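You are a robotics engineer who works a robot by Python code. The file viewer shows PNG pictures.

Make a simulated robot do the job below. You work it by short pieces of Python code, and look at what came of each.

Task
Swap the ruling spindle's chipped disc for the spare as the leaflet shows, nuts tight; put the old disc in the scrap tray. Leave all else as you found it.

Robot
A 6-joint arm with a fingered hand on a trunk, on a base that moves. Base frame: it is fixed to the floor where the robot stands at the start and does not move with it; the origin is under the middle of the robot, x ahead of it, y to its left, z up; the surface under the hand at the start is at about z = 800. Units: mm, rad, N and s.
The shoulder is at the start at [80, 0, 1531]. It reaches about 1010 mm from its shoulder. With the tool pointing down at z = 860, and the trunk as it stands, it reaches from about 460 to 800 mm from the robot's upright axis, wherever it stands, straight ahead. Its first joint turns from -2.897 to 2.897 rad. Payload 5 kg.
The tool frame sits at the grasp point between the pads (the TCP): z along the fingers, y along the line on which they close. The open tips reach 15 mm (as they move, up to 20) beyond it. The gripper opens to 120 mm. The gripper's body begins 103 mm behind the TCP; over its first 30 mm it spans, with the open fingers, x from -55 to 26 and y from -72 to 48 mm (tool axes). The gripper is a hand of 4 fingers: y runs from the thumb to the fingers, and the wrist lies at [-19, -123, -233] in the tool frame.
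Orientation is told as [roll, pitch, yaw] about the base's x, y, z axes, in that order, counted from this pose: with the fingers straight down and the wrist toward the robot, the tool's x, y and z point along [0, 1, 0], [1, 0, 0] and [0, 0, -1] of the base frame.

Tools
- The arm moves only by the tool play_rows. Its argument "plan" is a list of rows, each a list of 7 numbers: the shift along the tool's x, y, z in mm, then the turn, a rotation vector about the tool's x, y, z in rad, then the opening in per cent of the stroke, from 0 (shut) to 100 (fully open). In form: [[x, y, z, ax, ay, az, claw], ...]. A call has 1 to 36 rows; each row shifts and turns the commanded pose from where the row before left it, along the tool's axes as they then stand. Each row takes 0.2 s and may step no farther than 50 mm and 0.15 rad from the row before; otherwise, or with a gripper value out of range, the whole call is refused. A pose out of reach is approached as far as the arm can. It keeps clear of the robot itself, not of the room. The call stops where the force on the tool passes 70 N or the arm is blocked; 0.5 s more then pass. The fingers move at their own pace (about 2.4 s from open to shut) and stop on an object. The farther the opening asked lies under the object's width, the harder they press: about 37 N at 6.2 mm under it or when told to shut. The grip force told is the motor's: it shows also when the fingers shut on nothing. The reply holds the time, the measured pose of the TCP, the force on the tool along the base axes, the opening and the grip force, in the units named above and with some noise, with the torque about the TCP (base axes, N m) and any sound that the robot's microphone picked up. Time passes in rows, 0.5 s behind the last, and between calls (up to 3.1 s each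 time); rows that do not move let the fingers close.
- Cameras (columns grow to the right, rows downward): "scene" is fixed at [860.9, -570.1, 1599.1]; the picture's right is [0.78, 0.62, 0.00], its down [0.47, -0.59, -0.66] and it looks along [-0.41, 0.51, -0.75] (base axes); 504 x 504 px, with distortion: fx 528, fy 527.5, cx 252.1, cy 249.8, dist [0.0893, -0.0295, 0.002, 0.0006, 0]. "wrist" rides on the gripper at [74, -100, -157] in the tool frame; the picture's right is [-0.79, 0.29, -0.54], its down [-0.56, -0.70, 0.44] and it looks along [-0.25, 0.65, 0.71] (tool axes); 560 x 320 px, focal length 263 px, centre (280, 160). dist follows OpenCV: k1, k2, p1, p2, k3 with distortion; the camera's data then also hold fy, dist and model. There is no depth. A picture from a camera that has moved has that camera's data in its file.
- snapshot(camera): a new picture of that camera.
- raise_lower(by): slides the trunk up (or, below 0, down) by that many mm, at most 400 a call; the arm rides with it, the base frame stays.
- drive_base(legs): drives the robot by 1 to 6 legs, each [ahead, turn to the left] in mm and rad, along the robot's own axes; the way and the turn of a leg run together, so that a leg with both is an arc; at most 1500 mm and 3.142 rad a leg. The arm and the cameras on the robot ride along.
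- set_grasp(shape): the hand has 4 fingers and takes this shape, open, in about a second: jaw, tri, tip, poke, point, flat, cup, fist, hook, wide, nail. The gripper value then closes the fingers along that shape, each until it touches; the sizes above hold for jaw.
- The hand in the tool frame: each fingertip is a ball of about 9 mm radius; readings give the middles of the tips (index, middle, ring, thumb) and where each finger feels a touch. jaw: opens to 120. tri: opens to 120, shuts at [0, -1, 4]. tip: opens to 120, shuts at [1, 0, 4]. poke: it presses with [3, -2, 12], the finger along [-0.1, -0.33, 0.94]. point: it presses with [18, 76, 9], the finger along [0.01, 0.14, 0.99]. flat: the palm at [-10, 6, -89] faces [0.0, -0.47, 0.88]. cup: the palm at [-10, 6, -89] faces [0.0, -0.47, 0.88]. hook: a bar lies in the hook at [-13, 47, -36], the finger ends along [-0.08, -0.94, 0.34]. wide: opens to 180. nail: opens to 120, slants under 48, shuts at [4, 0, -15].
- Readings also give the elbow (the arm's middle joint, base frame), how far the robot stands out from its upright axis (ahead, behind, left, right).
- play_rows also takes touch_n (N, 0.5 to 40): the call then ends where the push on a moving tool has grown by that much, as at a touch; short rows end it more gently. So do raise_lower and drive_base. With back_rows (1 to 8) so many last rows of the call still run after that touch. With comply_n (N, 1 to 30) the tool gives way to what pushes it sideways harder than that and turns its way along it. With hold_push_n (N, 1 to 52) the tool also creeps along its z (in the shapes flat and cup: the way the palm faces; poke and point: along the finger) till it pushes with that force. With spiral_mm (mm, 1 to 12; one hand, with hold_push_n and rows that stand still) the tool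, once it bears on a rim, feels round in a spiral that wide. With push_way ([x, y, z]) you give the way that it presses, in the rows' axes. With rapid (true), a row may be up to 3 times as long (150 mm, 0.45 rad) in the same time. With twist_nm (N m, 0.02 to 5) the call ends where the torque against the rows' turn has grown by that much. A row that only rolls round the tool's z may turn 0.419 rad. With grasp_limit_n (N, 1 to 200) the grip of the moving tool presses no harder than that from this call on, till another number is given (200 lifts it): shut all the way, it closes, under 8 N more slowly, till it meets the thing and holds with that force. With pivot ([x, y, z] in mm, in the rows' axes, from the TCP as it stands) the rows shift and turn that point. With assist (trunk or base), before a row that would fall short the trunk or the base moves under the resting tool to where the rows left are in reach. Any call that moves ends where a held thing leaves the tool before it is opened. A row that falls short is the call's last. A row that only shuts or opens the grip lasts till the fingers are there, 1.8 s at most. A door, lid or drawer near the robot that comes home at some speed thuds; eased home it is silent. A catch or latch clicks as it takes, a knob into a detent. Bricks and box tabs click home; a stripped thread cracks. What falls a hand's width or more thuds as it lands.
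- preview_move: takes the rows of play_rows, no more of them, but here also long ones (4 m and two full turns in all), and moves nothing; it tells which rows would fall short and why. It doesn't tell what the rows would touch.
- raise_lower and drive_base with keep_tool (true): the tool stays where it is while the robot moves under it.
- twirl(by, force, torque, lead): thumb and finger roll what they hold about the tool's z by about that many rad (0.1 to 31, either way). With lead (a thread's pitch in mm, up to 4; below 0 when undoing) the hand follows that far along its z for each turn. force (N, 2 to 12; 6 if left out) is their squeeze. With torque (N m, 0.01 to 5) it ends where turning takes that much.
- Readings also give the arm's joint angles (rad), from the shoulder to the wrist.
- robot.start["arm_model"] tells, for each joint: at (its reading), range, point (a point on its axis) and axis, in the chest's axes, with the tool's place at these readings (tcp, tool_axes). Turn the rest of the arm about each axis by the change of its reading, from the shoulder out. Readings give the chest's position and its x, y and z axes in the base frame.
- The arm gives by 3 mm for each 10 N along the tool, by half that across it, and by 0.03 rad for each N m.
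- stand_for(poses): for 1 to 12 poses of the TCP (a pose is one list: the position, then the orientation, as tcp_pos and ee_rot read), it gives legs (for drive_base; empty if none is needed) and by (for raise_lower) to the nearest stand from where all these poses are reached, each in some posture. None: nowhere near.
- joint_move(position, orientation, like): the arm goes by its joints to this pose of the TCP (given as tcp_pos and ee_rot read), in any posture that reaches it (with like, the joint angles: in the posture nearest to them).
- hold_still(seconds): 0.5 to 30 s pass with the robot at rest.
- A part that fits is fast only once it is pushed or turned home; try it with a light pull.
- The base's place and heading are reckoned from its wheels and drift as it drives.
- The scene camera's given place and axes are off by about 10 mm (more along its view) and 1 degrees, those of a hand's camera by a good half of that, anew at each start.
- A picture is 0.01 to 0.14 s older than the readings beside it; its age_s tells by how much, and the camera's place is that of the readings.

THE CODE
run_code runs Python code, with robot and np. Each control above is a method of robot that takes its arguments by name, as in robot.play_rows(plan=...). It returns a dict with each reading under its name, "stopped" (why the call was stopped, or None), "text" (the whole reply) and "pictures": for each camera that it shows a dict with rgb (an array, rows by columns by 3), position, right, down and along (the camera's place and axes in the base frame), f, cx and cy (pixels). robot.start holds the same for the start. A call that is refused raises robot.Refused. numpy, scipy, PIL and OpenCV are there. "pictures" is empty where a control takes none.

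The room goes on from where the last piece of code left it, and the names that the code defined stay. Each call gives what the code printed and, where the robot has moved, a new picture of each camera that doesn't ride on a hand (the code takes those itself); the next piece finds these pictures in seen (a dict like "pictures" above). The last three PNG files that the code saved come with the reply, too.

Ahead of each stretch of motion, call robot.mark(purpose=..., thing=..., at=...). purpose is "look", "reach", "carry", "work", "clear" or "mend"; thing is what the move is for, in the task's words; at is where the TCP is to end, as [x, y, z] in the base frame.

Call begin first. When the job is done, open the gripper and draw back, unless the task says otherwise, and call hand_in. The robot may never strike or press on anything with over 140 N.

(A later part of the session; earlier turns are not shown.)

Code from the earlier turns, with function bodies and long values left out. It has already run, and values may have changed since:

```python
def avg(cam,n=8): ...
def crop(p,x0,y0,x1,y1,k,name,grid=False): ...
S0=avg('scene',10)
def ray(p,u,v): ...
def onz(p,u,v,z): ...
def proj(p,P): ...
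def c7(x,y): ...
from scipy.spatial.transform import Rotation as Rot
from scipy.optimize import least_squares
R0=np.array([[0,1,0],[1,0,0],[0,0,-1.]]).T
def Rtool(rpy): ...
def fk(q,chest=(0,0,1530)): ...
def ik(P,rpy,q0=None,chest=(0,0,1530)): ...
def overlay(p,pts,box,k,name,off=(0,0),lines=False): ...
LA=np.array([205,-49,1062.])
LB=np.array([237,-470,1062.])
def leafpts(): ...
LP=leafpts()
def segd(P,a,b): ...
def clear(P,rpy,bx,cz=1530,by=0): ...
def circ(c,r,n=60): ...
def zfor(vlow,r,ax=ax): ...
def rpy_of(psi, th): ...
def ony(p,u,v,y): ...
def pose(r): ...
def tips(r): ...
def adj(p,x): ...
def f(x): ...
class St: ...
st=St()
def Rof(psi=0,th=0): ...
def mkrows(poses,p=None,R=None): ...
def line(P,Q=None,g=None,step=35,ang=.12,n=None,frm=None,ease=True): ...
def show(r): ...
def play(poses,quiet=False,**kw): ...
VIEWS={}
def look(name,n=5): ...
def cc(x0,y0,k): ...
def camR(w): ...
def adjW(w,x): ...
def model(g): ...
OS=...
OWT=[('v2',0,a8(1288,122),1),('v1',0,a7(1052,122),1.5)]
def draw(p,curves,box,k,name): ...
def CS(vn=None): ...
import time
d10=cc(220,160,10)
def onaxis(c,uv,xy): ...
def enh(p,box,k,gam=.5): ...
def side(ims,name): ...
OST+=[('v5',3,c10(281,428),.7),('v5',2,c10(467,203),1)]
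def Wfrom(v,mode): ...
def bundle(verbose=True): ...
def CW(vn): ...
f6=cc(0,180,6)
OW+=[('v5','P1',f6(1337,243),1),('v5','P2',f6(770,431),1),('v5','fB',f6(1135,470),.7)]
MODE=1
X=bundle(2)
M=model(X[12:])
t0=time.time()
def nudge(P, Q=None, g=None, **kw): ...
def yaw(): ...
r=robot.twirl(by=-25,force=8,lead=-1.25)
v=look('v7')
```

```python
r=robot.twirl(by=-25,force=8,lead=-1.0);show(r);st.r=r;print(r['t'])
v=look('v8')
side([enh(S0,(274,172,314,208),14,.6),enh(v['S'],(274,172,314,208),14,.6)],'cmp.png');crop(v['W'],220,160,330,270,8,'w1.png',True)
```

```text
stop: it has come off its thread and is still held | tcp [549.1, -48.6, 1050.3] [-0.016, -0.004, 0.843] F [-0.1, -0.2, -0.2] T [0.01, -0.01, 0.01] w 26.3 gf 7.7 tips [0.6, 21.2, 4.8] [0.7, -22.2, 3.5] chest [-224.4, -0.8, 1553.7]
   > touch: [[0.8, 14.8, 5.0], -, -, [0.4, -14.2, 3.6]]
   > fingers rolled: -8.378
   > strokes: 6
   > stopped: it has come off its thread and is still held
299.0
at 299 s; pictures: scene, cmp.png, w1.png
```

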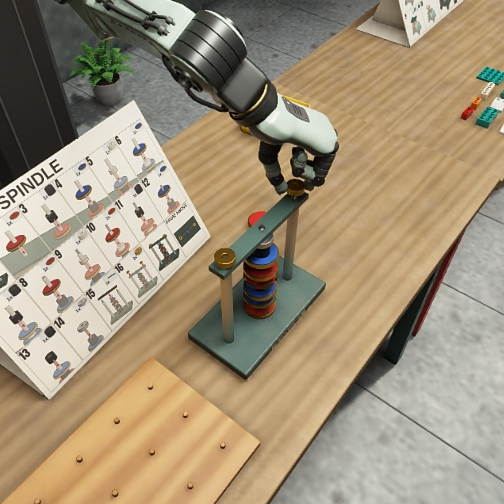

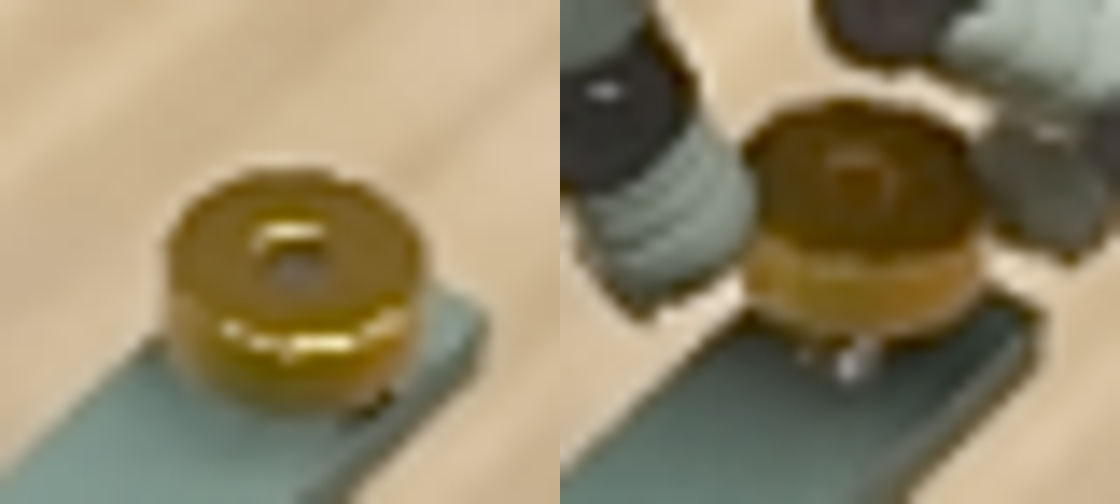

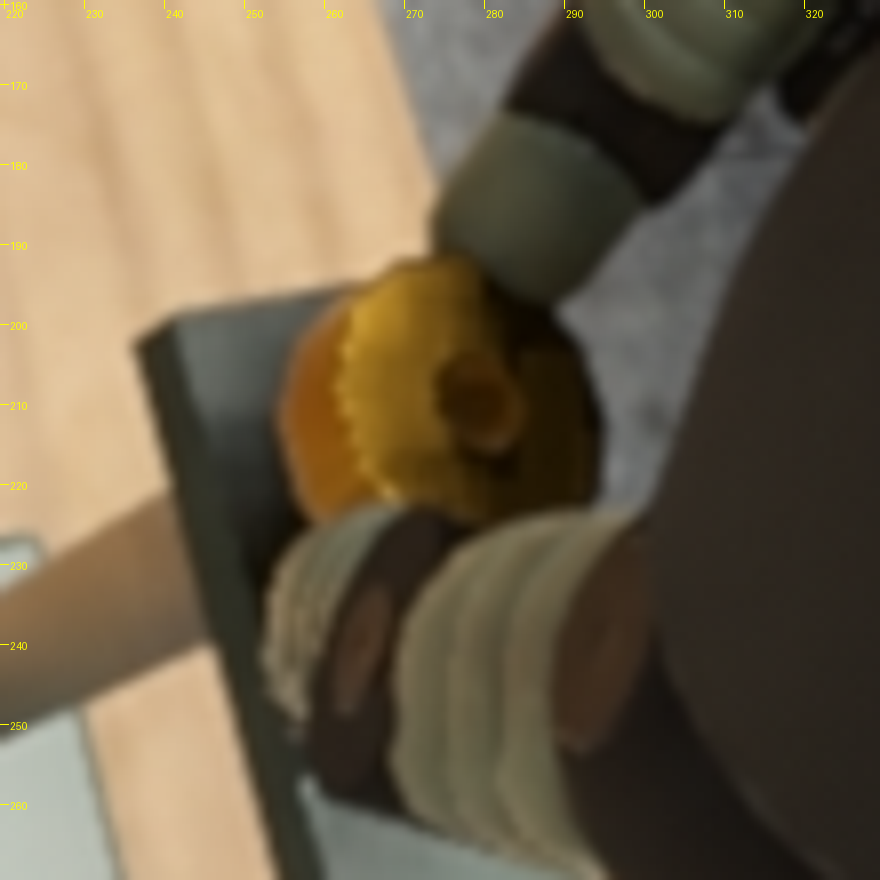

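```python
def path(vias,Q=None,g=None,step=30,ang=.11,rspan=(0,1),gspan=0,rad=40,v0=10):
    """rounded polyline from st.p through vias; turn to Q over the fraction rspan of the way"""
    pts=[st.p]+[np.array(v,float) for v in vias];Q=st.R if Q is None else Q;g=st.g if g is None else g
    poly=[pts[0]]
    for i in range(1,len(pts)-1):
        a,b,c=pts[i-1],pts[i],pts[i+1];rr=rad[i-1] if hasattr(rad,'__len__') else rad
        l1,l2=np.linalg.norm(a-b),np.linalg.norm(c-b)
        p0=b+(a-b)/l1*min(rr,l1*(.95 if i==1 else .5));p2=b+(c-b)/l2*min(rr,l2*(.95 if i==len(pts)-2 else .5))
        poly+=[(1-t)**2*p0+2*t*(1-t)*b+t*t*p2 for t in np.linspace(0,1,15)]
    poly.append(pts[-1]);poly=np.array(poly)
    s=np.r_[0,np.cumsum(np.linalg.norm(np.diff(poly,axis=0),axis=1))];L=s[-1]
    rv=Rot.from_matrix(st.R.T@Q).as_rotvec();A=np.linalg.norm(rv)
    ss=np.linspace(0,L,2000);u=np.clip((ss/L-rspan[0])/(rspan[1]-rspan[0]),0,1)
    vmax=np.minimum(step,np.sqrt(v0**2+2*7*np.minimum(ss,L-ss)))
    dt=np.maximum(np.diff(ss)/vmax[1:],np.diff(u)*A/ang);T=np.r_[0,np.cumsum(dt)];n=int(np.ceil(T[-1]))
    out=[]
    for t in np.arange(1,n+1)*T[-1]/n:
        si=np.interp(t,T,ss);ui=np.interp(t,T,u)
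        out.append((np.array([np.interp(si,s,poly[:,k]) for k in range(3)]),st.R@Rot.from_rotvec(rv*ui).as_matrix(),g if si/L>=gspan else st.g))
    return out
CH=np.array([-224.6,-.8,1553.7])
def relaf():
    global LA,LB,LP
    C=CS();br=onz(C,210.3,237,810);bl=onz(C,49,399,810);e=(br-bl)/np.linalg.norm(br-bl)
    o,d=ray(C,133.2,100);t=((br-o)@e)/(d@e);LA=o+t*d;LB=LA+bl-br;LP=leafpts();print('leaflet',LA,br,bl)
relaf()
def check(poses):
    q=np.array(st.r['joint angles']);worst=1e9;we=0
    for P,Q,g in poses[::2]+poses[-1:]:
        q,e=ik(P,Rot.from_matrix(Q@R0.T).as_euler('xyz'),q,CH);pts=fk(q,CH)[2];we=max(we,e)
        worst=min([worst]+[segd(LP,pts[i],pts[i+1]) for i in (3,4,5)])
    t=robot.preview_move(plan=mkrows(poses))['text'].split('\n')[0]
    print(len(poses),'rows; leaflet clearance',round(worst),'ik',round(we,1),t);return worst>85 and 'every row' in t
print([onz(CS(),x/7+229.5,y/7+69.5,z).round() for x,y,z in [(72,350,838),(357,458,838),(290,152,838),(355,528,810)]])
st.p,st.R=pose(st.r);st.g=0
PARK=dict(nB=np.array([440,300.]),nA=np.array([378,300.]))
ps=path([st.p+[0,0,45],[470,200,1030],[*PARK['nB'],900],[*PARK['nB'],850]],Rof(.3),0,rspan=(.1,.8),rad=[25,120,40])
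if check(ps):
    robot.mark(purpose='carry',thing='brass nut of the bridge',at=[440,300,824])
    play(ps,grasp_limit_n=8)
    v=look('p1');crop(v['W'],0,0,560,320,2,'w1.png')
```

```text
leaflet [ 216.3   -59.42 1067.78] [364.4 -49.1 810. ] [ 393.08 -460.68  810.  ]
[array([186., 267., 838.]), array([299., 279., 838.]), array([173., 412., 838.]), array([300., 279., 810.])]
19 rows; leaflet clearance 159 ik 0.0 every row is in reach
stop: None | tcp [441.1, 301.1, 851.0] [0.003, 0.005, 0.304] F [1.4, 0.3, -0.2] T [0.0, 0.01, -0.01] w 26.3 gf 7.9 tips [0.6, 21.2, 4.8] [0.7, -22.2, 3.5] chest [-224.3, -0.6, 1553.7]
   > touch: [[0.1, 15.3, 4.7], -, -, [1.3, -14.0, 3.4]]
   > joints allow a turn about the tool's z of: [0.698, -0.873]
   meas-cmd [1.1 1.1 1. ] [1.38 5.67 3.99]
at 303 s; pictures: scene, w1.png
```

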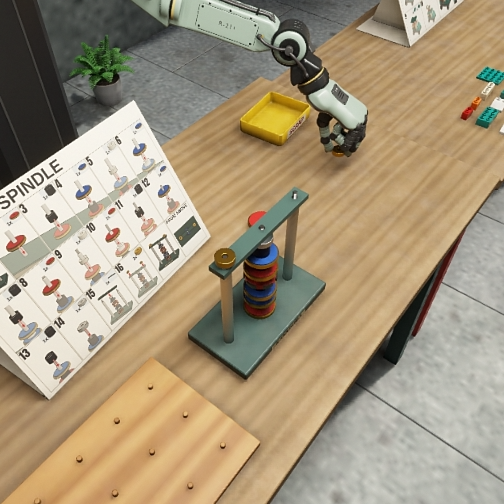

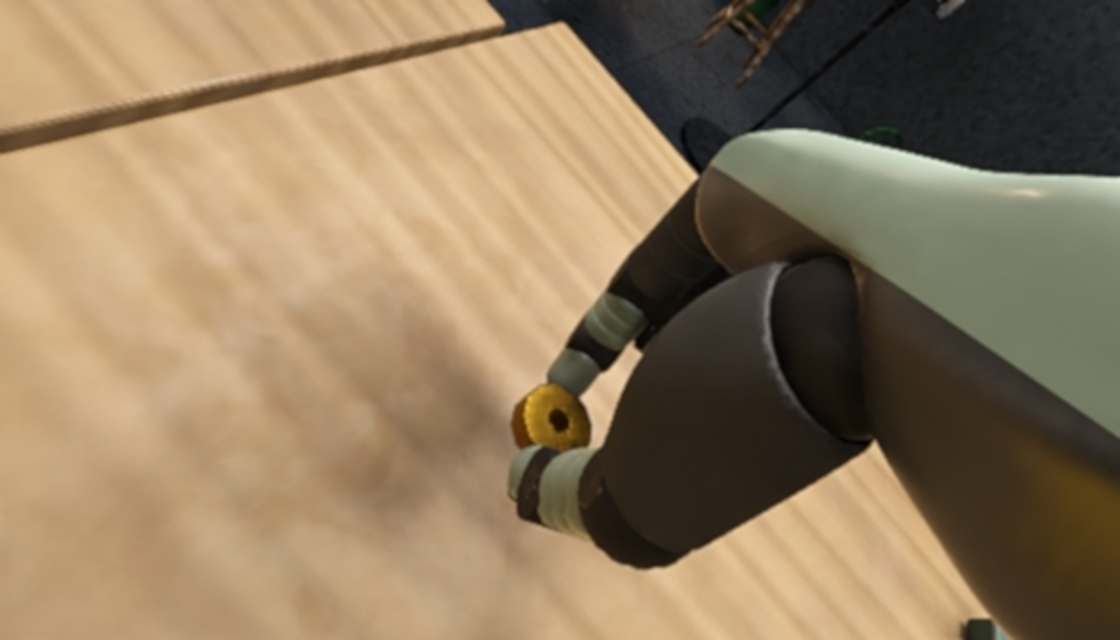

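```python
r=play(line(st.p-[0,0,42],step=3),touch_n=2)
v=look('p2');crop(v['W'],220,160,330,270,8,'w1.png',True);crop(v['S'],310,130,370,190,12,'s1.png',True)
```

```text
stop: stopped in row 14: the force on the tool changed by as much as was asked; the commanded pose now lies on the row's line, as far along as the tool got | tcp [441.0, 300.9, 815.5] [0.003, 0.004, 0.304] F [0.5, 0.3, 0.5] T [0.03, -0.02, 0.01] w 25.5 gf 8.1 tips [0.6, 21.2, 4.8] [1.2, -20.4, 3.1] chest [-224.6, -0.6, 1553.6]
   > touch: [[1.0, 15.6, 5.4], -, -, [0.9, -14.1, 3.2]]
   > joints allow a turn about the tool's z of: [0.524, 0.0]
   > stopped in row 14: the force on the tool changed by as much as was asked; the commanded pose now lies on the row's line, as far along as the tool got
   meas-cmd [0. 0. 0.] [0. 0. 0.]
at 307 s; pictures: scene, w1.png, s1.png
```

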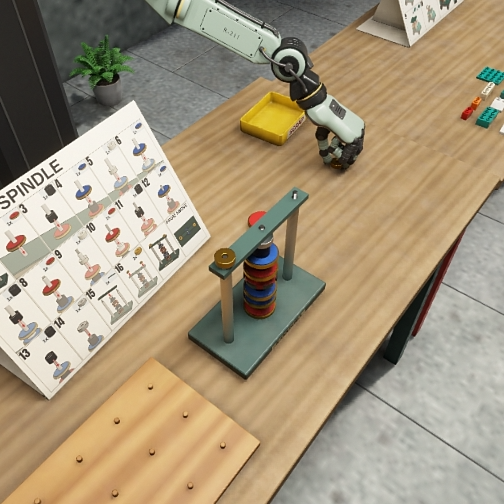

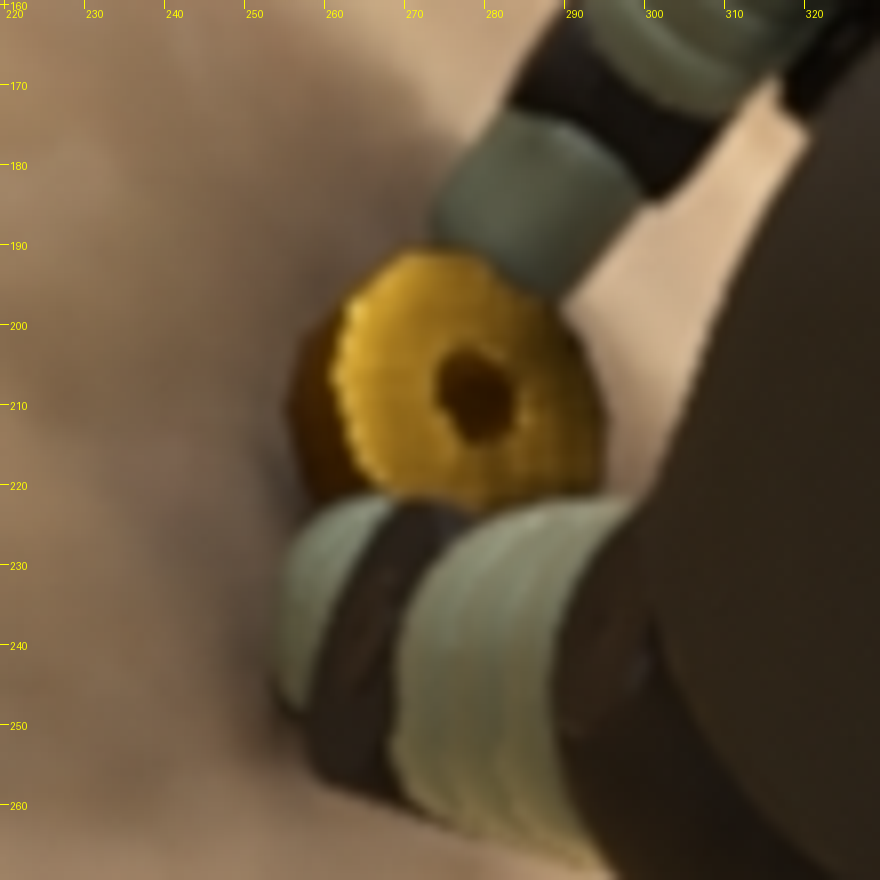

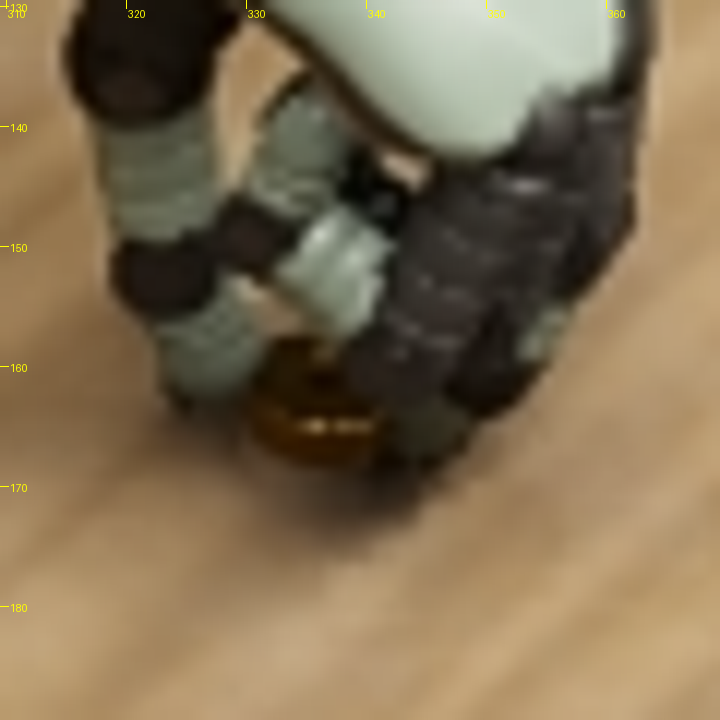

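```python
robot.mark(purpose='clear',thing='brass nut of the bridge',at=[440,300,860])
st.p=np.array([440,300,815.]);st.R=Rof(.3)
play(line(st.p+[0,0,.5],None,34,n=1)+[(st.p+[0,0,.5],st.R,34)],quiet=True)
show(st.r)
v=look('p3');crop(v['W'],220,160,330,270,8,'w0.png',True)
play(line(st.p+[0,0,45],step=15))
v=look('p4');crop(v['W'],200,170,310,280,8,'w1.png',True);crop(v['S'],310,120,370,180,12,'s1.png',True)
```

```text
stop: None | tcp [440.8, 301.9, 815.7] [0.003, 0.005, 0.304] F [0.0, -0.6, -0.1] T [0.01, -0.02, -0.04] w 40.9 gf 0.1 tips [0.3, 29.9, 4.5] [0.5, -31.1, 2.7] chest [-224.5, -0.6, 1553.7]
   > joints allow a turn about the tool's z of: [0.524, -0.175]
stop: None | tcp [440.1, 300.4, 862.9] [0.002, 0.004, 0.304] F [0.7, 0.1, 1.3] T [0.0, -0.01, 0.0] w 40.9 gf 0.1 tips [0.3, 29.9, 4.5] [0.5, -31.1, 2.7] chest [-224.7, -0.6, 1553.7]
   > joints allow a turn about the tool's z of: [0.873, -0.873]
   meas-cmd [0.1 0.4 2.4] [0.72 4.41 4.  ]
at 309 s; pictures: scene, w0.png, w1.png, s1.png
```

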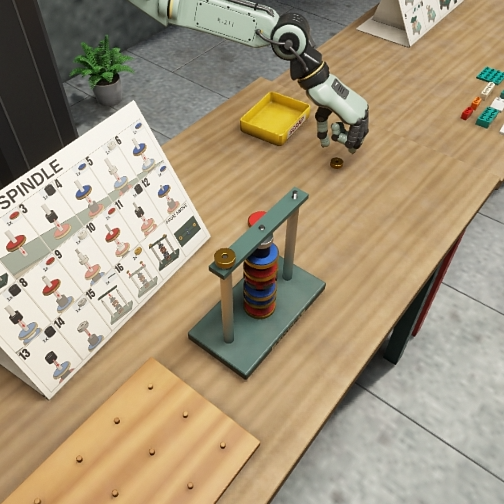

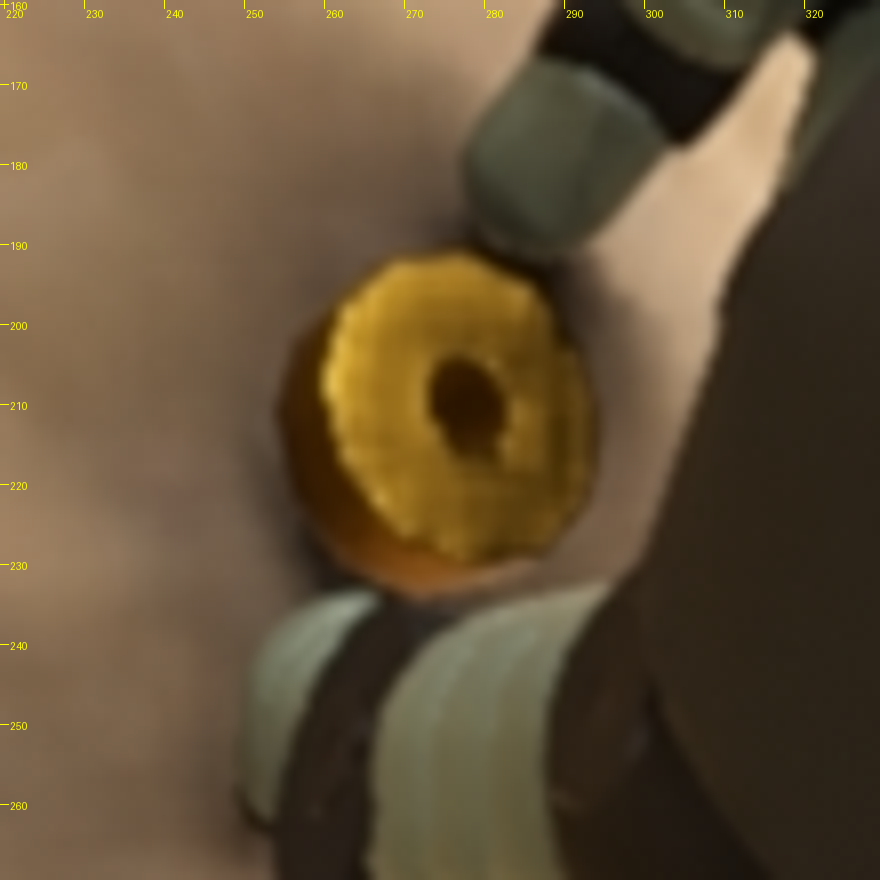

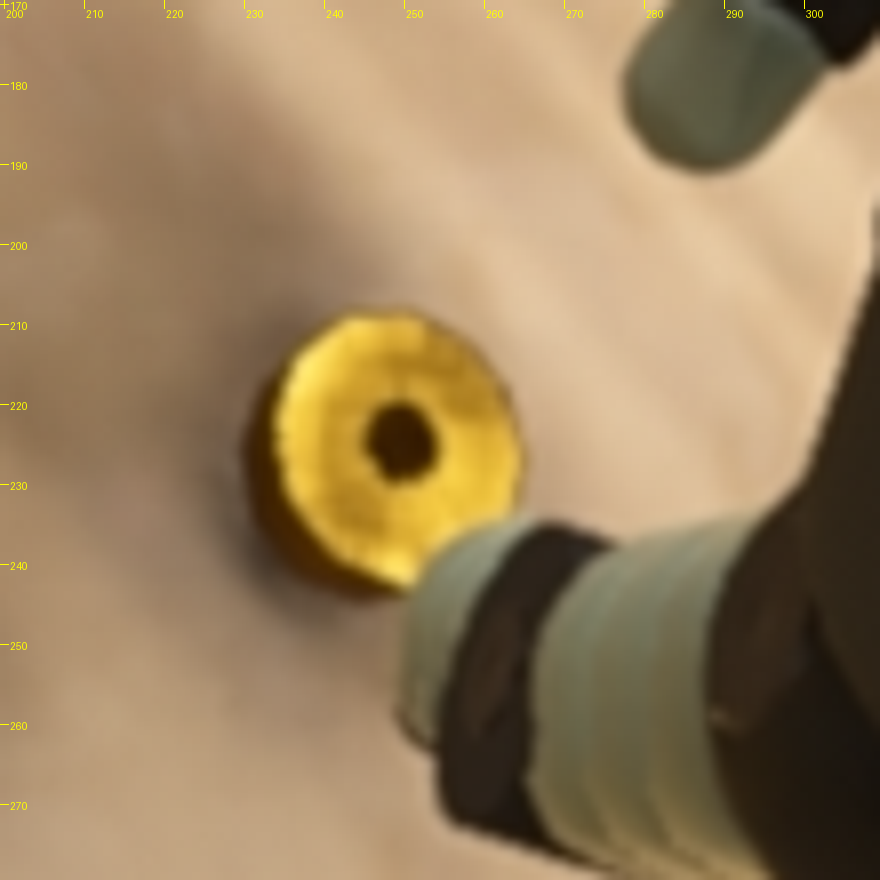

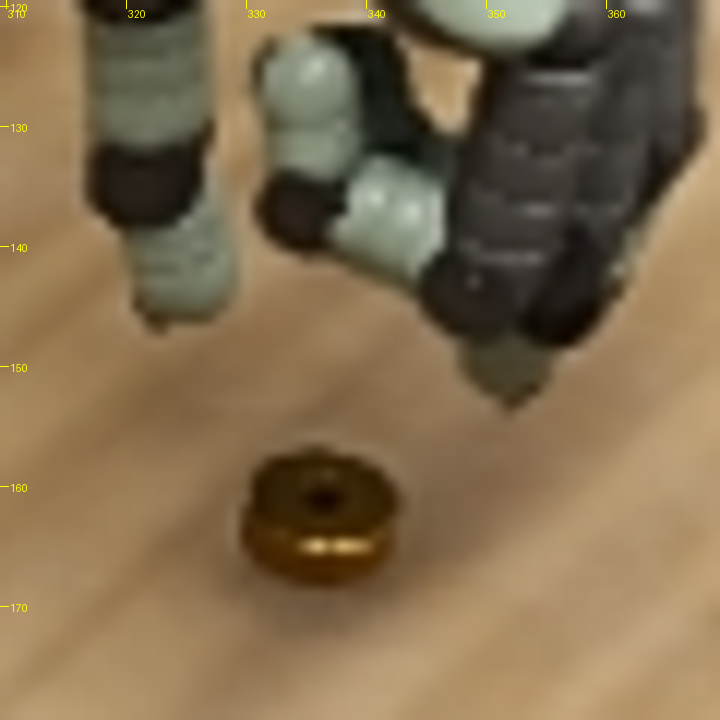

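```python
FREE={'pB':np.array([440,303,813.])}
OW+=[('p3','pB',cc(220,160,8)(467,406),.5),('p4','pB',cc(200,170,8)(402,441),.5)]
s12=cc(310,120,12)
OS+=[('pB',s12(323,495),.4)]
OST+=[('p4',3,s12(187,275),.7),('p4',0,s12(505,355),.7),('p4',2,s12(305,82),1)]
OWT+=[('p4',0,cc(200,170,8)(708,88),1)]
def modelx(x):
    M=model(x[12:23])
    for i,k in enumerate(FREE): M[k]=x[23+3*i:26+3*i]
    return M
def bundle(verbose=True):
    Ws={vn:Wfrom(VIEWS[vn],MODE) for vn in set([o[0] for o in OW+OWT])}
    def f(x):
        c=adj(S0,x[:6]);M=modelx(x);res=[];Wc={vn:adjW(Ws[vn],x[6:12]) for vn in Ws}
        g=lambda n:M[n] if isinstance(n,str) else M[n[0]]+n[1]
        for n,uv,s in OS: res+=list((proj(c,g(n))-uv)/s)
        for vn,n,uv,s in OW: res+=list((proj(Wc[vn],g(n))-uv)/s)
        for vn,i,uv,s in OWT: res+=list((proj(Wc[vn],tips(VIEWS[vn]['r'])[i])-uv)/s)
        for vn,i,uv,s in OST: res+=list((proj(c,tips(VIEWS[vn]['r'])[i])-uv)/s)
        return np.r_[res,x[:3]/12,x[3:6]/.015,x[6:9]/5,x[9:12]/.008]
    x0=np.r_[np.zeros(12),544,-120,0,812,64,120,87,1030,1018,14,107,np.ravel(list(FREE.values()))]
    s=least_squares(f,x0,x_scale=[10]*3+[.01]*3+[5]*3+[.01]*3+[1,1,.01]+[1]*(8+3*len(FREE)))
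    if verbose:
        print('cost',s.cost,len(s.fun),'scene',s.x[:3],s.x[3:6]*57.3,'wrist',s.x[6:9],s.x[9:12]*57.3);print('geom',s.x[12:23],s.x[14]*57.3,s.x[23:])
    if verbose==2: print(s.fun.round(1))
    return s.x
X=bundle(2);M=modelx(X);print(M['nB'],M['nA']);relaf()
for z in (806,810,815): print(z,onz(CW('v5'),*f6(252,247),z),onz(CS(),*c7(565,350),z))
crop(VIEWS['p4']['S'],240,175,320,245,12,'s1.png',True)
```

```text
cost 27.947673730184416 126 scene [ 4.47  4.39 -7.26] [ 0.21 -0.38 -0.62] wrist [-5.89  2.36  5.36] [ 0.71  0.36 -0.07]
geom [ 549.87 -131.6     0.    823.66   62.78  117.75   84.53 1039.64 1025.66   13.62  104.1 ] 0.11843814116905267 [440.16 302.26 814.6 ]
[-0.1 -1.   0.6  0.1 -0.6 -0.3  0.4  0.1 -0.1  0.3 -0.1 -0.1  0.1 -0.9 -0.1 -0.6 -0.5 -0.6  0.   0.1 -0.2  1.  -0.1  0.6  0.   0.   0.3  0.5  0.5
 -0.2  0.4 -0.8 -0.3 -0.4  0.9 -0.2  0.3  0.4 -0.7 -0.1 -0.3  0.2  0.2 -0.5  0.1  0.2 -0.3  0.1  0.4 -0.   0.5 -1.5 -0.7 -0.8  1.  -0.3 -0.7 -0.1
 -1.6  2.7 -1.   0.5  0.4  0.6  0.2 -0.   0.1 -0.3  1.  -0.4  0.3  0.4  0.4  0.  -0.5  1.   1.8 -0.5 -2.1  0.4 -0.4 -0.5 -0.3 -0.1  0.  -0.4 -0.2
 -0.8  0.1 -0.2  0.1  2.5  0.2  0.9  0.3  0.4 -0.1 -0.7  0.5  0.4  0.  -0.1 -0.1 -0.4  0.1 -0.4 -0.4 -0.3 -0.1 -0.7  0.3 -0.4  0.   0.5  0.4  0.4
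 -0.6  0.2 -0.4 -0.7 -1.2  0.5  1.1  1.5  0.8 -0.1]
[ 549.7   -47.07 1039.64] [ 550.05 -216.13 1039.64]
leaflet [ 217.56  -60.45 1067.91] [365.47 -50.48 810.  ] [ 393.19 -461.58  810.  ]
806 [416.67  50.35 806.  ] [411.91  53.63 806.  ]
810 [416.83  49.2  810.  ] [414.21  50.47 810.  ]
815 [417.03  47.75 815.  ] [417.1   46.53 815.  ]
at 309 s; pictures: s1.png
```

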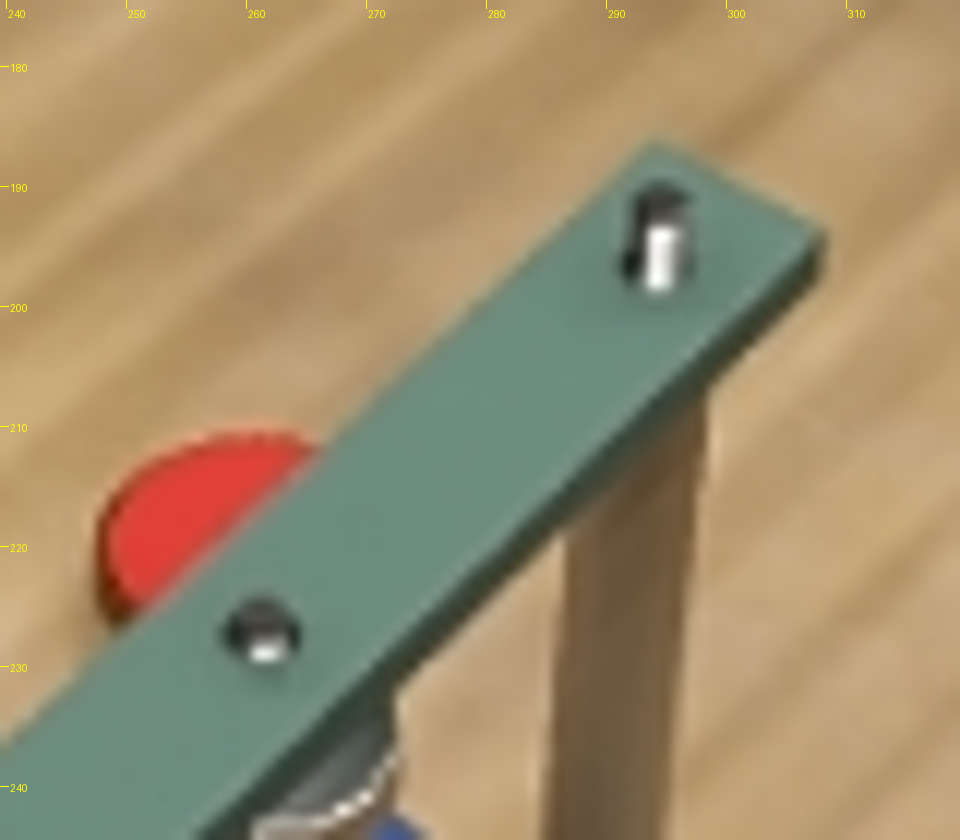

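```python
nA=M['nA'].copy();nB=M['nB'].copy();PARK['nB']=M['pB'][:2].copy()
st.p=np.array([440,300,862.]);st.R=Rof(.304)
ps=path([[470,220,1085],[nA[0],nA[1]+40,1085],[nA[0],nA[1],1085],[nA[0],nA[1],1058]],Rof(-.2),36,step=40,rspan=(.05,.8),rad=[120,30,20])
if check(ps):
    robot.mark(purpose='reach',thing='second brass nut of the bridge',at=[550,-216,1041])
    play(ps,grasp_limit_n=12)
    v=look('a1');draw(CW('a1'),[circ(nA,14),circ(nA,4)],(210,160,330,270),8,'w1.png')
```

```text
21 rows; leaflet clearance 158 ik 0.0 every row is in reach
stop: None | tcp [548.7, -215.9, 1054.9] [0.001, 0.002, -0.201] F [-0.4, 0.3, -0.5] T [0.02, 0.02, -0.01] w 42.4 gf 0.0 tips [0.3, 31.9, 5.1] [0.1, -32.3, 2.9] chest [-224.5, -0.6, 1553.7]
   > joints allow a turn about the tool's z of: [1.396, -1.047]
   meas-cmd [-1.35  0.23 -3.1 ] [ 1.38  1.76 -1.  ]
at 314 s; pictures: scene, w1.png
```

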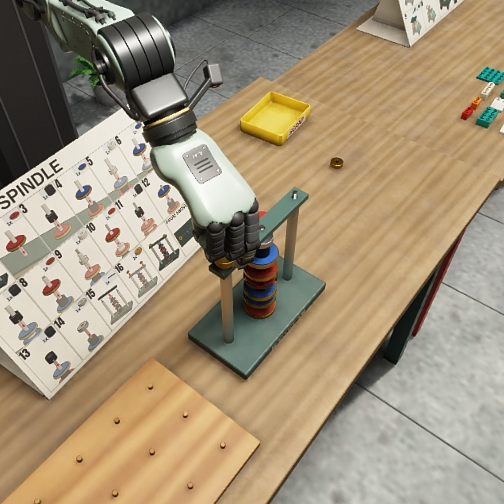

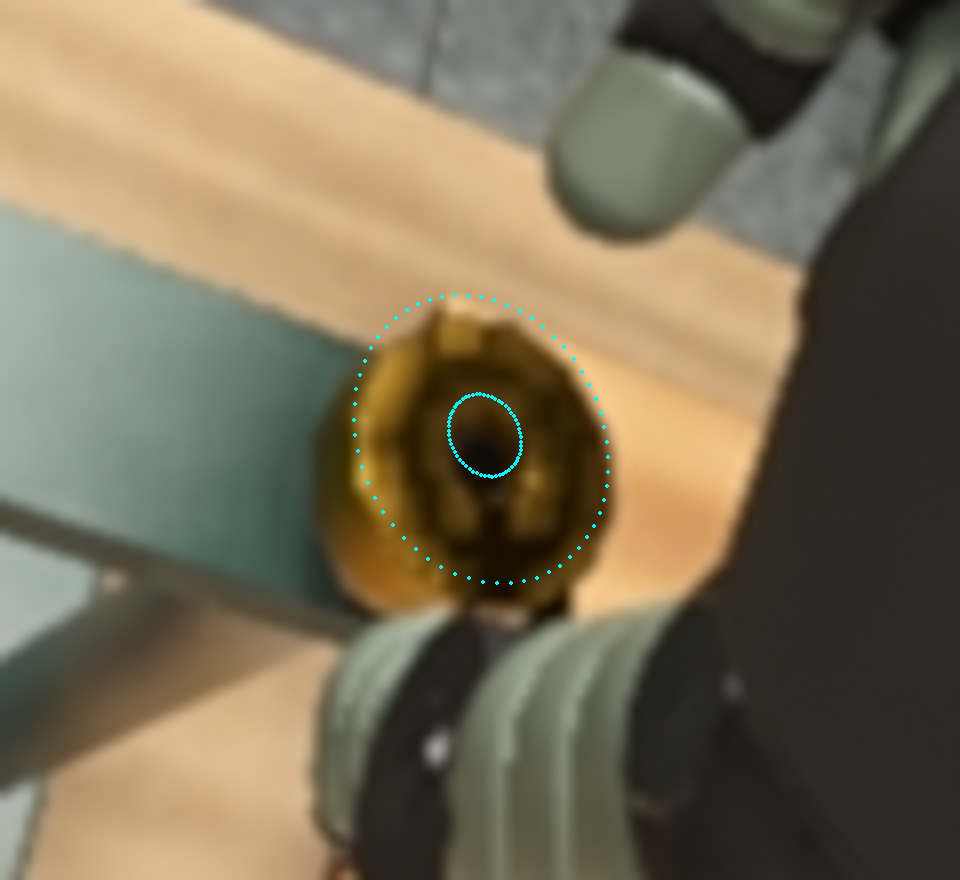

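```python
def look(name,n=5,settle=True):
    if settle: st.r=robot.hold_still(seconds=0.5)
    v=dict(S=avg('scene',n),W=avg('wrist',n),r=st.r,p=st.p.copy(),R=st.R.copy());VIEWS[name]=v;return v
v=look('a2');show(st.r)
draw(CW('a2'),[circ(nA,14),circ(nA,4),np.linspace(M['b2'],M['b4'],60),np.linspace(M['b1'],M['b3'],60),np.array([M['sp'],M['fA'],M['fB'],M['P3'],M['P4'],M['P1']])],(90,120,330,320),6,'w1.png')
print(onz(CW('a2'),*cc(210,160,8)(487,453),1039.6))
```

```text
stop: None | tcp [548.8, -215.7, 1055.0] [0.001, 0.001, -0.201] F [-0.4, -0.1, -0.3] T [-0.01, -0.02, 0.02] w 42.4 gf 0.0 tips [0.3, 31.9, 5.1] [0.1, -32.3, 2.9] chest [-224.4, -0.7, 1553.7]
   > mean force: [-0.27, -0.03, 0.24]
[ 548.56 -216.45 1039.6 ]
at 314 s; pictures: scene, w1.png
```

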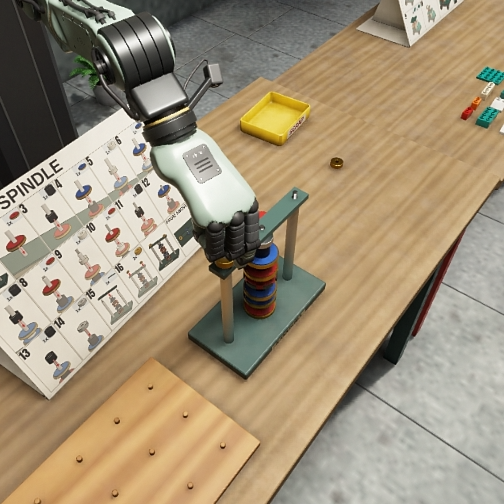

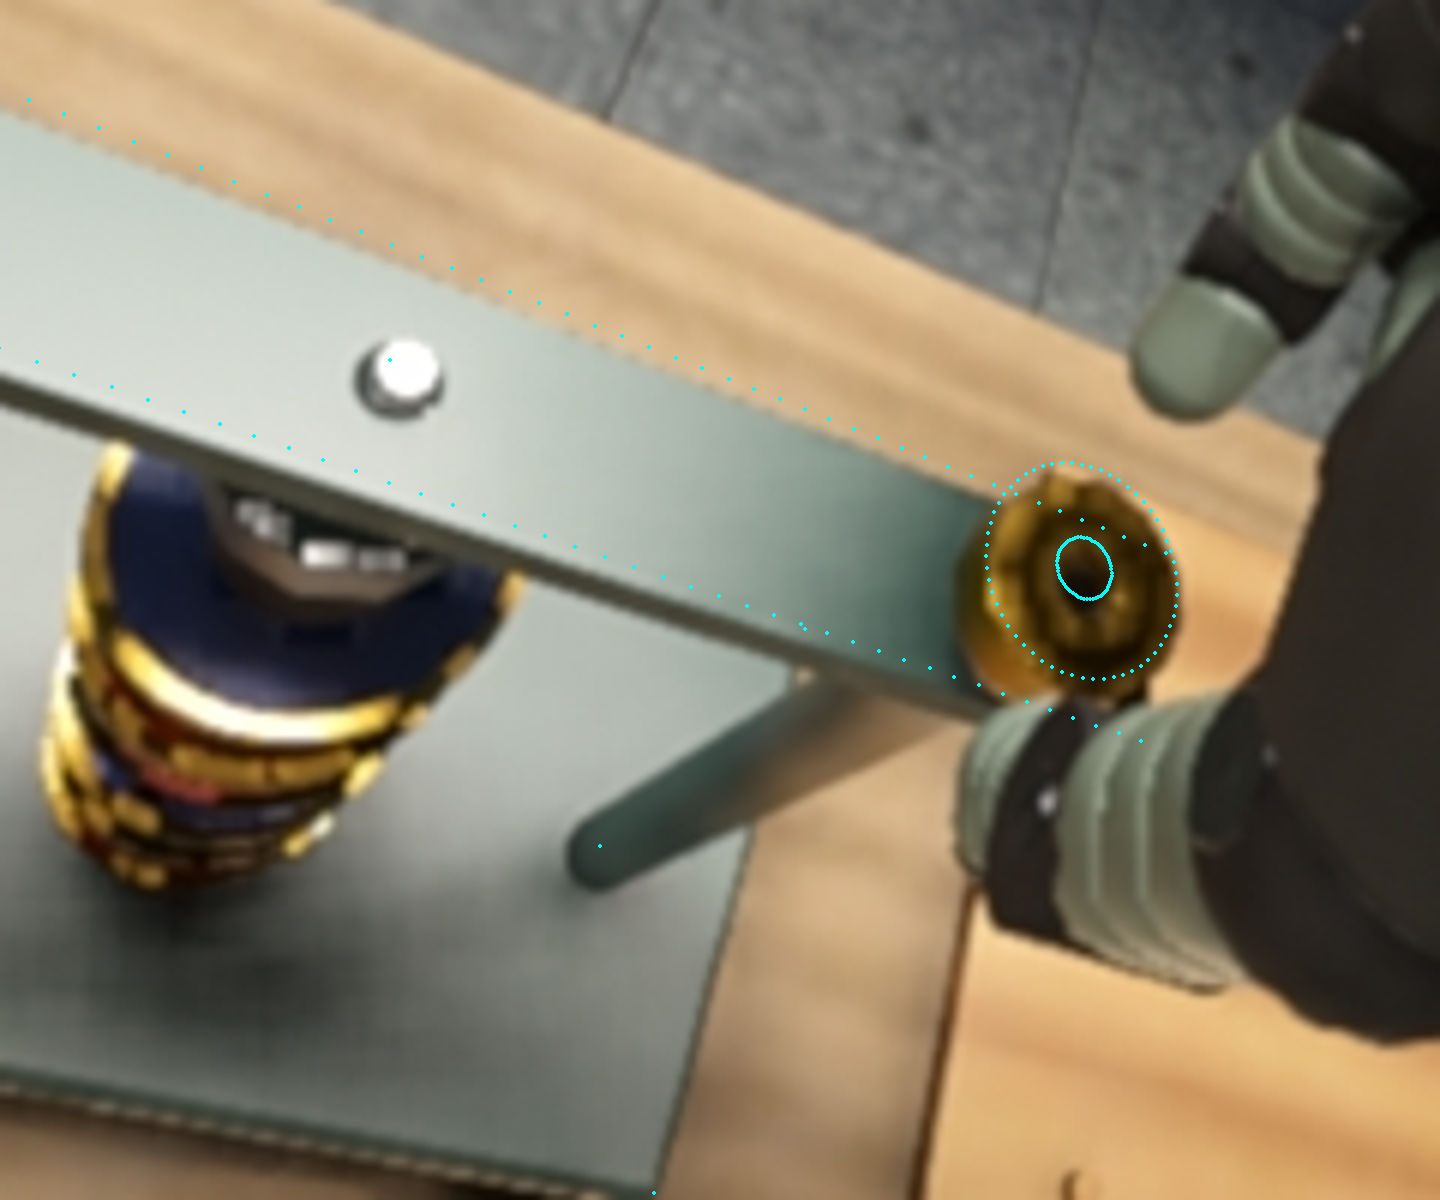

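```python
def rel(d,Q=None,g=None,**kw): return line(st.p+np.array(d,float),Q,g,**kw)
def toward(P,Q=None,g=None,**kw):
    # like line(), but aimed so that the measured pose ends at P
    return line(st.p+np.array(P,float)-pose(st.r)[0],Q,g,**kw)
def intool(vn,uv,zt):
    # where the ray through uv meets the plane z=zt of the tool
    v=VIEWS[vn];p,R=pose(v['r']);o,d=ray(CW(vn),*uv);o=R.T@(o-p);d=R.T@d;return o+d*(zt-o[2])/d[2]
play(toward([548.5,-216.6,1041],None,31,step=7))
v=look('a3');show(st.r);draw(CW('a3'),[circ([548.56,-216.45,1039.6],14),circ([548.56,-216.45,1039.6],4)],(230,170,330,250),8,'w1.png')
```

```text
stop: None | tcp [550.3, -215.3, 1041.6] [0.001, 0.002, -0.201] F [0.4, 0.1, -1.0] T [0.02, 0.02, 0.04] w 37.3 gf 0.1 tips [1.2, 27.1, 4.8] [0.0, -29.2, 2.7] chest [-224.5, -0.8, 1553.7]
   > joints allow a turn about the tool's z of: [1.396, -0.873]
   meas-cmd [ 0.55  1.73 -2.4 ] [ 1.38  1.76 -1.  ]
stop: None | tcp [550.3, -215.3, 1041.7] [0.001, 0.001, -0.201] F [0.5, 0.6, -0.8] T [0.02, 0.02, -0.02] w 33.9 gf 0.1 tips [0.0, 27.6, 4.6] [0.1, -29.3, 4.0] chest [-224.5, -0.8, 1553.7]
   > mean force: [0.09, -0.23, -0.2]
at 316 s; pictures: scene, w1.png
```

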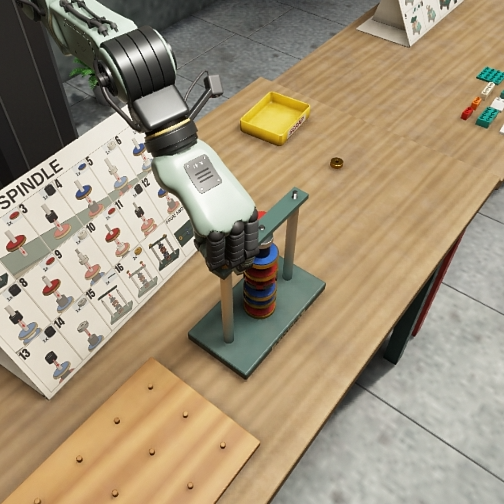

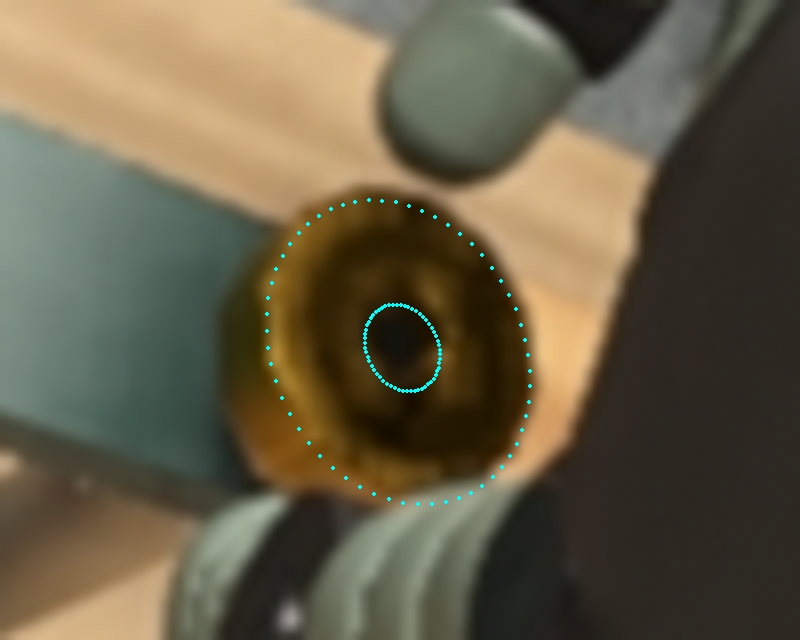

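```python
print(intool('v4',d10(635,486),-1.4),intool('a3',cc(230,170,8)(402,337),2.0))
robot.mark(purpose='work',thing='second brass nut of the bridge',at=[549,-216,1047])
r=robot.twirl(by=-25,force=10,lead=-1.0);show(r);st.r=r;print(r['t'])
v=look('a4',settle=False)
side([enh(S0,(204,238,244,274),14,.6),enh(v['S'],(204,238,244,274),14,.6)],'cmp.png');crop(v['W'],220,160,330,270,8,'w1.png',True)
```

```text
[-0.96  1.16 -1.4 ] [-0.99 -0.65  2.  ]
stop: None | tcp [550.2, -217.0, 1044.0] [-0.022, 0.004, 0.313] F [-0.3, 0.2, 0.8] T [-0.01, -0.02, -0.02] w 34.5 gf 0.0 tips [0.8, 27.3, 5.6] [-0.5, -28.5, 3.6] chest [-224.5, -0.9, 1553.7]
   > mean force: [0.05, 0.05, -0.09]
   > fingers rolled: -6.807
   > strokes: 7
387.6
at 388 s; pictures: scene, cmp.png, w1.png
```

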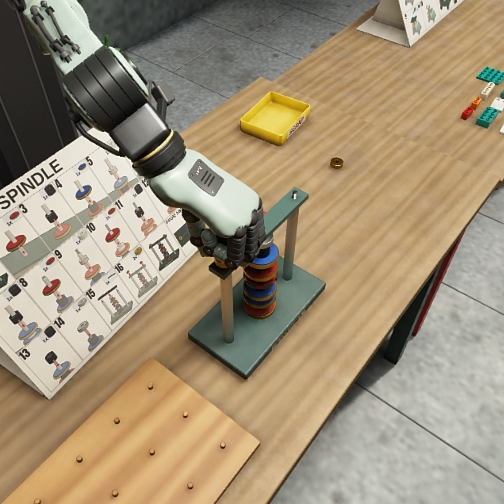

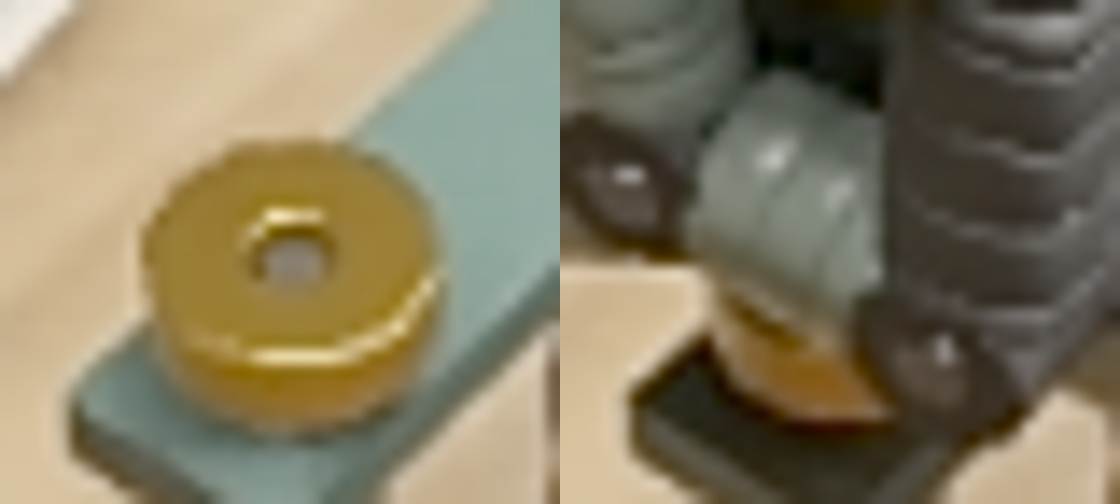

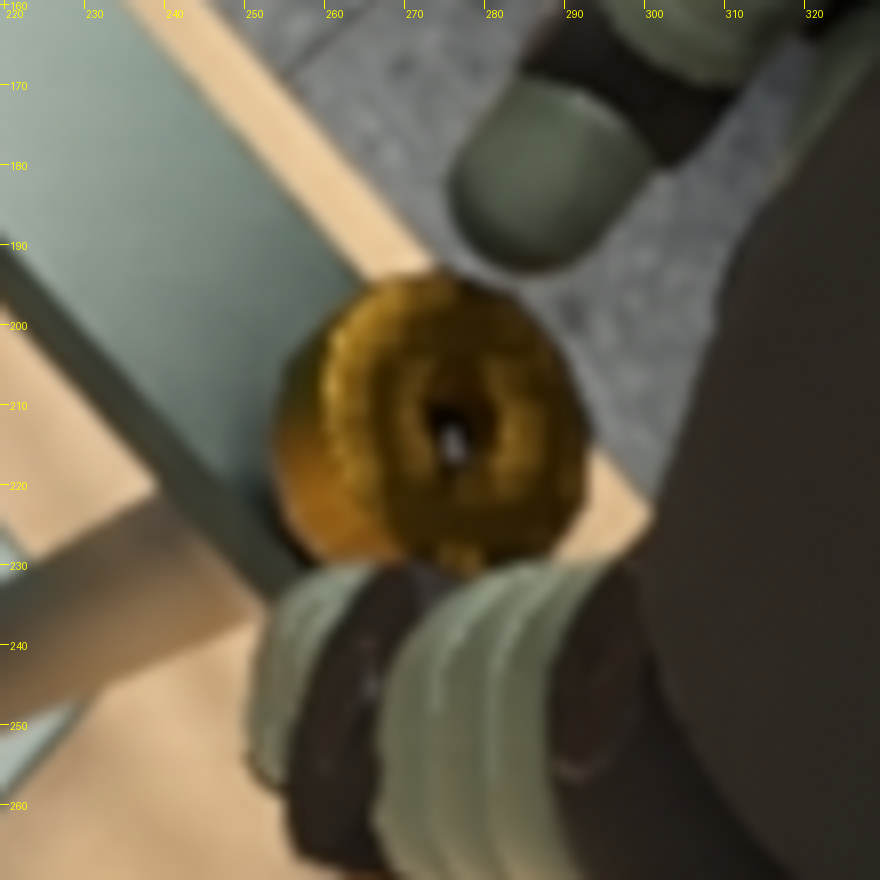

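```python
for cz in (1553,1520,1490,1460):
  for P in [(550,-216,1041),(550,-47,1041),(550,-131,1005)]:
    print(cz,P,[(ps,*(lambda c:(c[0],min(c[1])))(clear(P,rpy_of(ps,0),-224.6,cz))) for ps in (-1.5,-1.2,-.8,-.4,0,.4,.8,1.2)])
print(clear((550,-216,1041),rpy_of(-1.6,0),-224.6,1553)[2],clear((550,-216,1041),rpy_of(-1.6,0),-224.6,1490)[2])
```

```text
1553 (550, -216, 1041) [(-1.5, 0, 222), (-1.2, 0, 185), (-0.8, 0, 162), (-0.4, 0, 157), (0, 0, 165), (0.4, 0, 190), (0.8, 2, 270), (1.2, 37, 280)]
1553 (550, -47, 1041) [(-1.5, 0, 244), (-1.2, 0, 206), (-0.8, 0, 172), (-0.4, 0, 152), (0, 0, 146), (0.4, 0, 155), (0.8, 0, 183), (1.2, 0, 247)]
1553 (550, -131, 1005) [(-1.5, 0, 218), (-1.2, 0, 174), (-0.8, 0, 144), (-0.4, 0, 134), (0, 0, 139), (0.4, 0, 155), (0.8, 0, 199), (1.2, 23, 257)]
1520 (550, -216, 1041) [(-1.5, 0, 197), (-1.2, 0, 164), (-0.8, 0, 143), (-0.4, 0, 138), (0, 0, 146), (0.4, 0, 168), (0.8, 0, 222), (1.2, 28, 270)]
1520 (550, -47, 1041) [(-1.5, 0, 221), (-1.2, 0, 186), (-0.8, 0, 155), (-0.4, 0, 134), (0, 0, 127), (0.4, 0, 136), (0.8, 0, 163), (1.2, 0, 217)]
1520 (550, -131, 1005) [(-1.5, 0, 191), (-1.2, 0, 152), (-0.8, 0, 123), (-0.4, 0, 113), (0, 0, 117), (0.4, 0, 133), (0.8, 0, 171), (1.2, 13, 247)]
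1490 (550, -216, 1041) [(-1.5, 0, 175), (-1.2, 0, 145), (-0.8, 0, 125), (-0.4, 0, 121), (0, 0, 129), (0.4, 0, 150), (0.8, 0, 197), (1.2, 21, 260)]
1490 (550, -47, 1041) [(-1.5, 0, 201), (-1.2, 0, 169), (-0.8, 0, 140), (-0.4, 0, 119), (0, 0, 111), (0.4, 0, 119), (0.8, 0, 144), (1.2, 0, 194)]
1490 (550, -131, 1005) [(-1.5, 0, 169), (-1.2, 0, 134), (-0.8, 0, 106), (-0.4, 0, 96), (0, 0, 100), (0.4, 0, 115), (0.8, 0, 150), (1.2, 5, 238)]
1460 (550, -216, 1041) [(-1.5, 0, 154), (-1.2, 0, 125), (-0.8, 0, 107), (-0.4, 0, 105), (0, 0, 113), (0.4, 0, 134), (0.8, 0, 178), (1.2, 15, 251)]
1460 (550, -47, 1041) [(-1.5, 0, 182), (-1.2, 0, 153), (-0.8, 0, 125), (-0.4, 0, 104), (0, 0, 94), (0.4, 0, 101), (0.8, 0, 125), (1.2, 0, 172)]
1460 (550, -131, 1005) [(-1.5, 0, 148), (-1.2, 0, 116), (-0.8, 0, 89), (-0.4, 0, 79), (0, 0, 83), (0.4, 0, 98), (0.8, 0, 131), (1.2, 0, 209)]
[ 0.14  0.93  0.    0.56 -0.65 -1.44  1.54] [ 0.14  0.9   0.    0.8  -0.64 -1.61  1.41]
at 388 s; pictures: none, as the robot has not moved
```

```python
st.p,st.R=pose(st.r);st.g=29
play(rel([0,0,-2]))
r=robot.twirl(by=-25,force=8,lead=-1.0);show(r);st.r=r;print(r['t'])
if not r['stopped']:
    r=robot.twirl(by=-25,force=8,lead=-1.0);show(r);st.r=r;print(r['t'])
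v=look('a5',settle=False)
side([enh(S0,(204,238,244,274),14,.6),enh(v['S'],(204,238,244,274),14,.6)],'cmp.png');crop(v['W'],220,160,330,270,8,'w1.png',True)
```

```text
stop: None | tcp [549.1, -217.4, 1042.8] [-0.022, 0.006, 0.313] F [-0.3, -0.4, -0.3] T [-0.04, 0.0, -0.02] w 34.5 gf 0.0 tips [0.8, 27.3, 5.6] [-0.5, -28.5, 3.6] chest [-224.4, -0.9, 1553.7]
   > joints allow a turn about the tool's z of: [1.92, -0.349]
   meas-cmd [-1.1 -0.4  0.8] [-0.62  1.9   0.  ]
stop: None | tcp [549.9, -216.8, 1044.4] [-0.031, -0.001, 0.305] F [0.0, -0.3, -0.7] T [-0.02, -0.01, 0.01] w 32.5 gf 0.0 tips [-0.8, 25.6, 5.0] [-0.2, -27.5, 2.6] chest [-224.5, -0.9, 1553.7]
   > mean force: [-0.04, 0.2, -0.26]
   > fingers rolled: -6.283
   > strokes: 6
460.1
stop: None | tcp [549.4, -217.2, 1045.2] [-0.028, -0.003, 0.483] F [0.0, -0.6, 0.0] T [0.0, 0.01, 0.01] w 35.4 gf 0.1 tips [0.3, 27.1, 4.7] [-0.2, -27.5, 2.6] chest [-224.5, -0.9, 1553.7]
   > mean force: [-0.12, 0.19, -0.07]
   > fingers rolled: -6.458
   > strokes: 6
533.2
at 533 s; pictures: scene, cmp.png, w1.png
```

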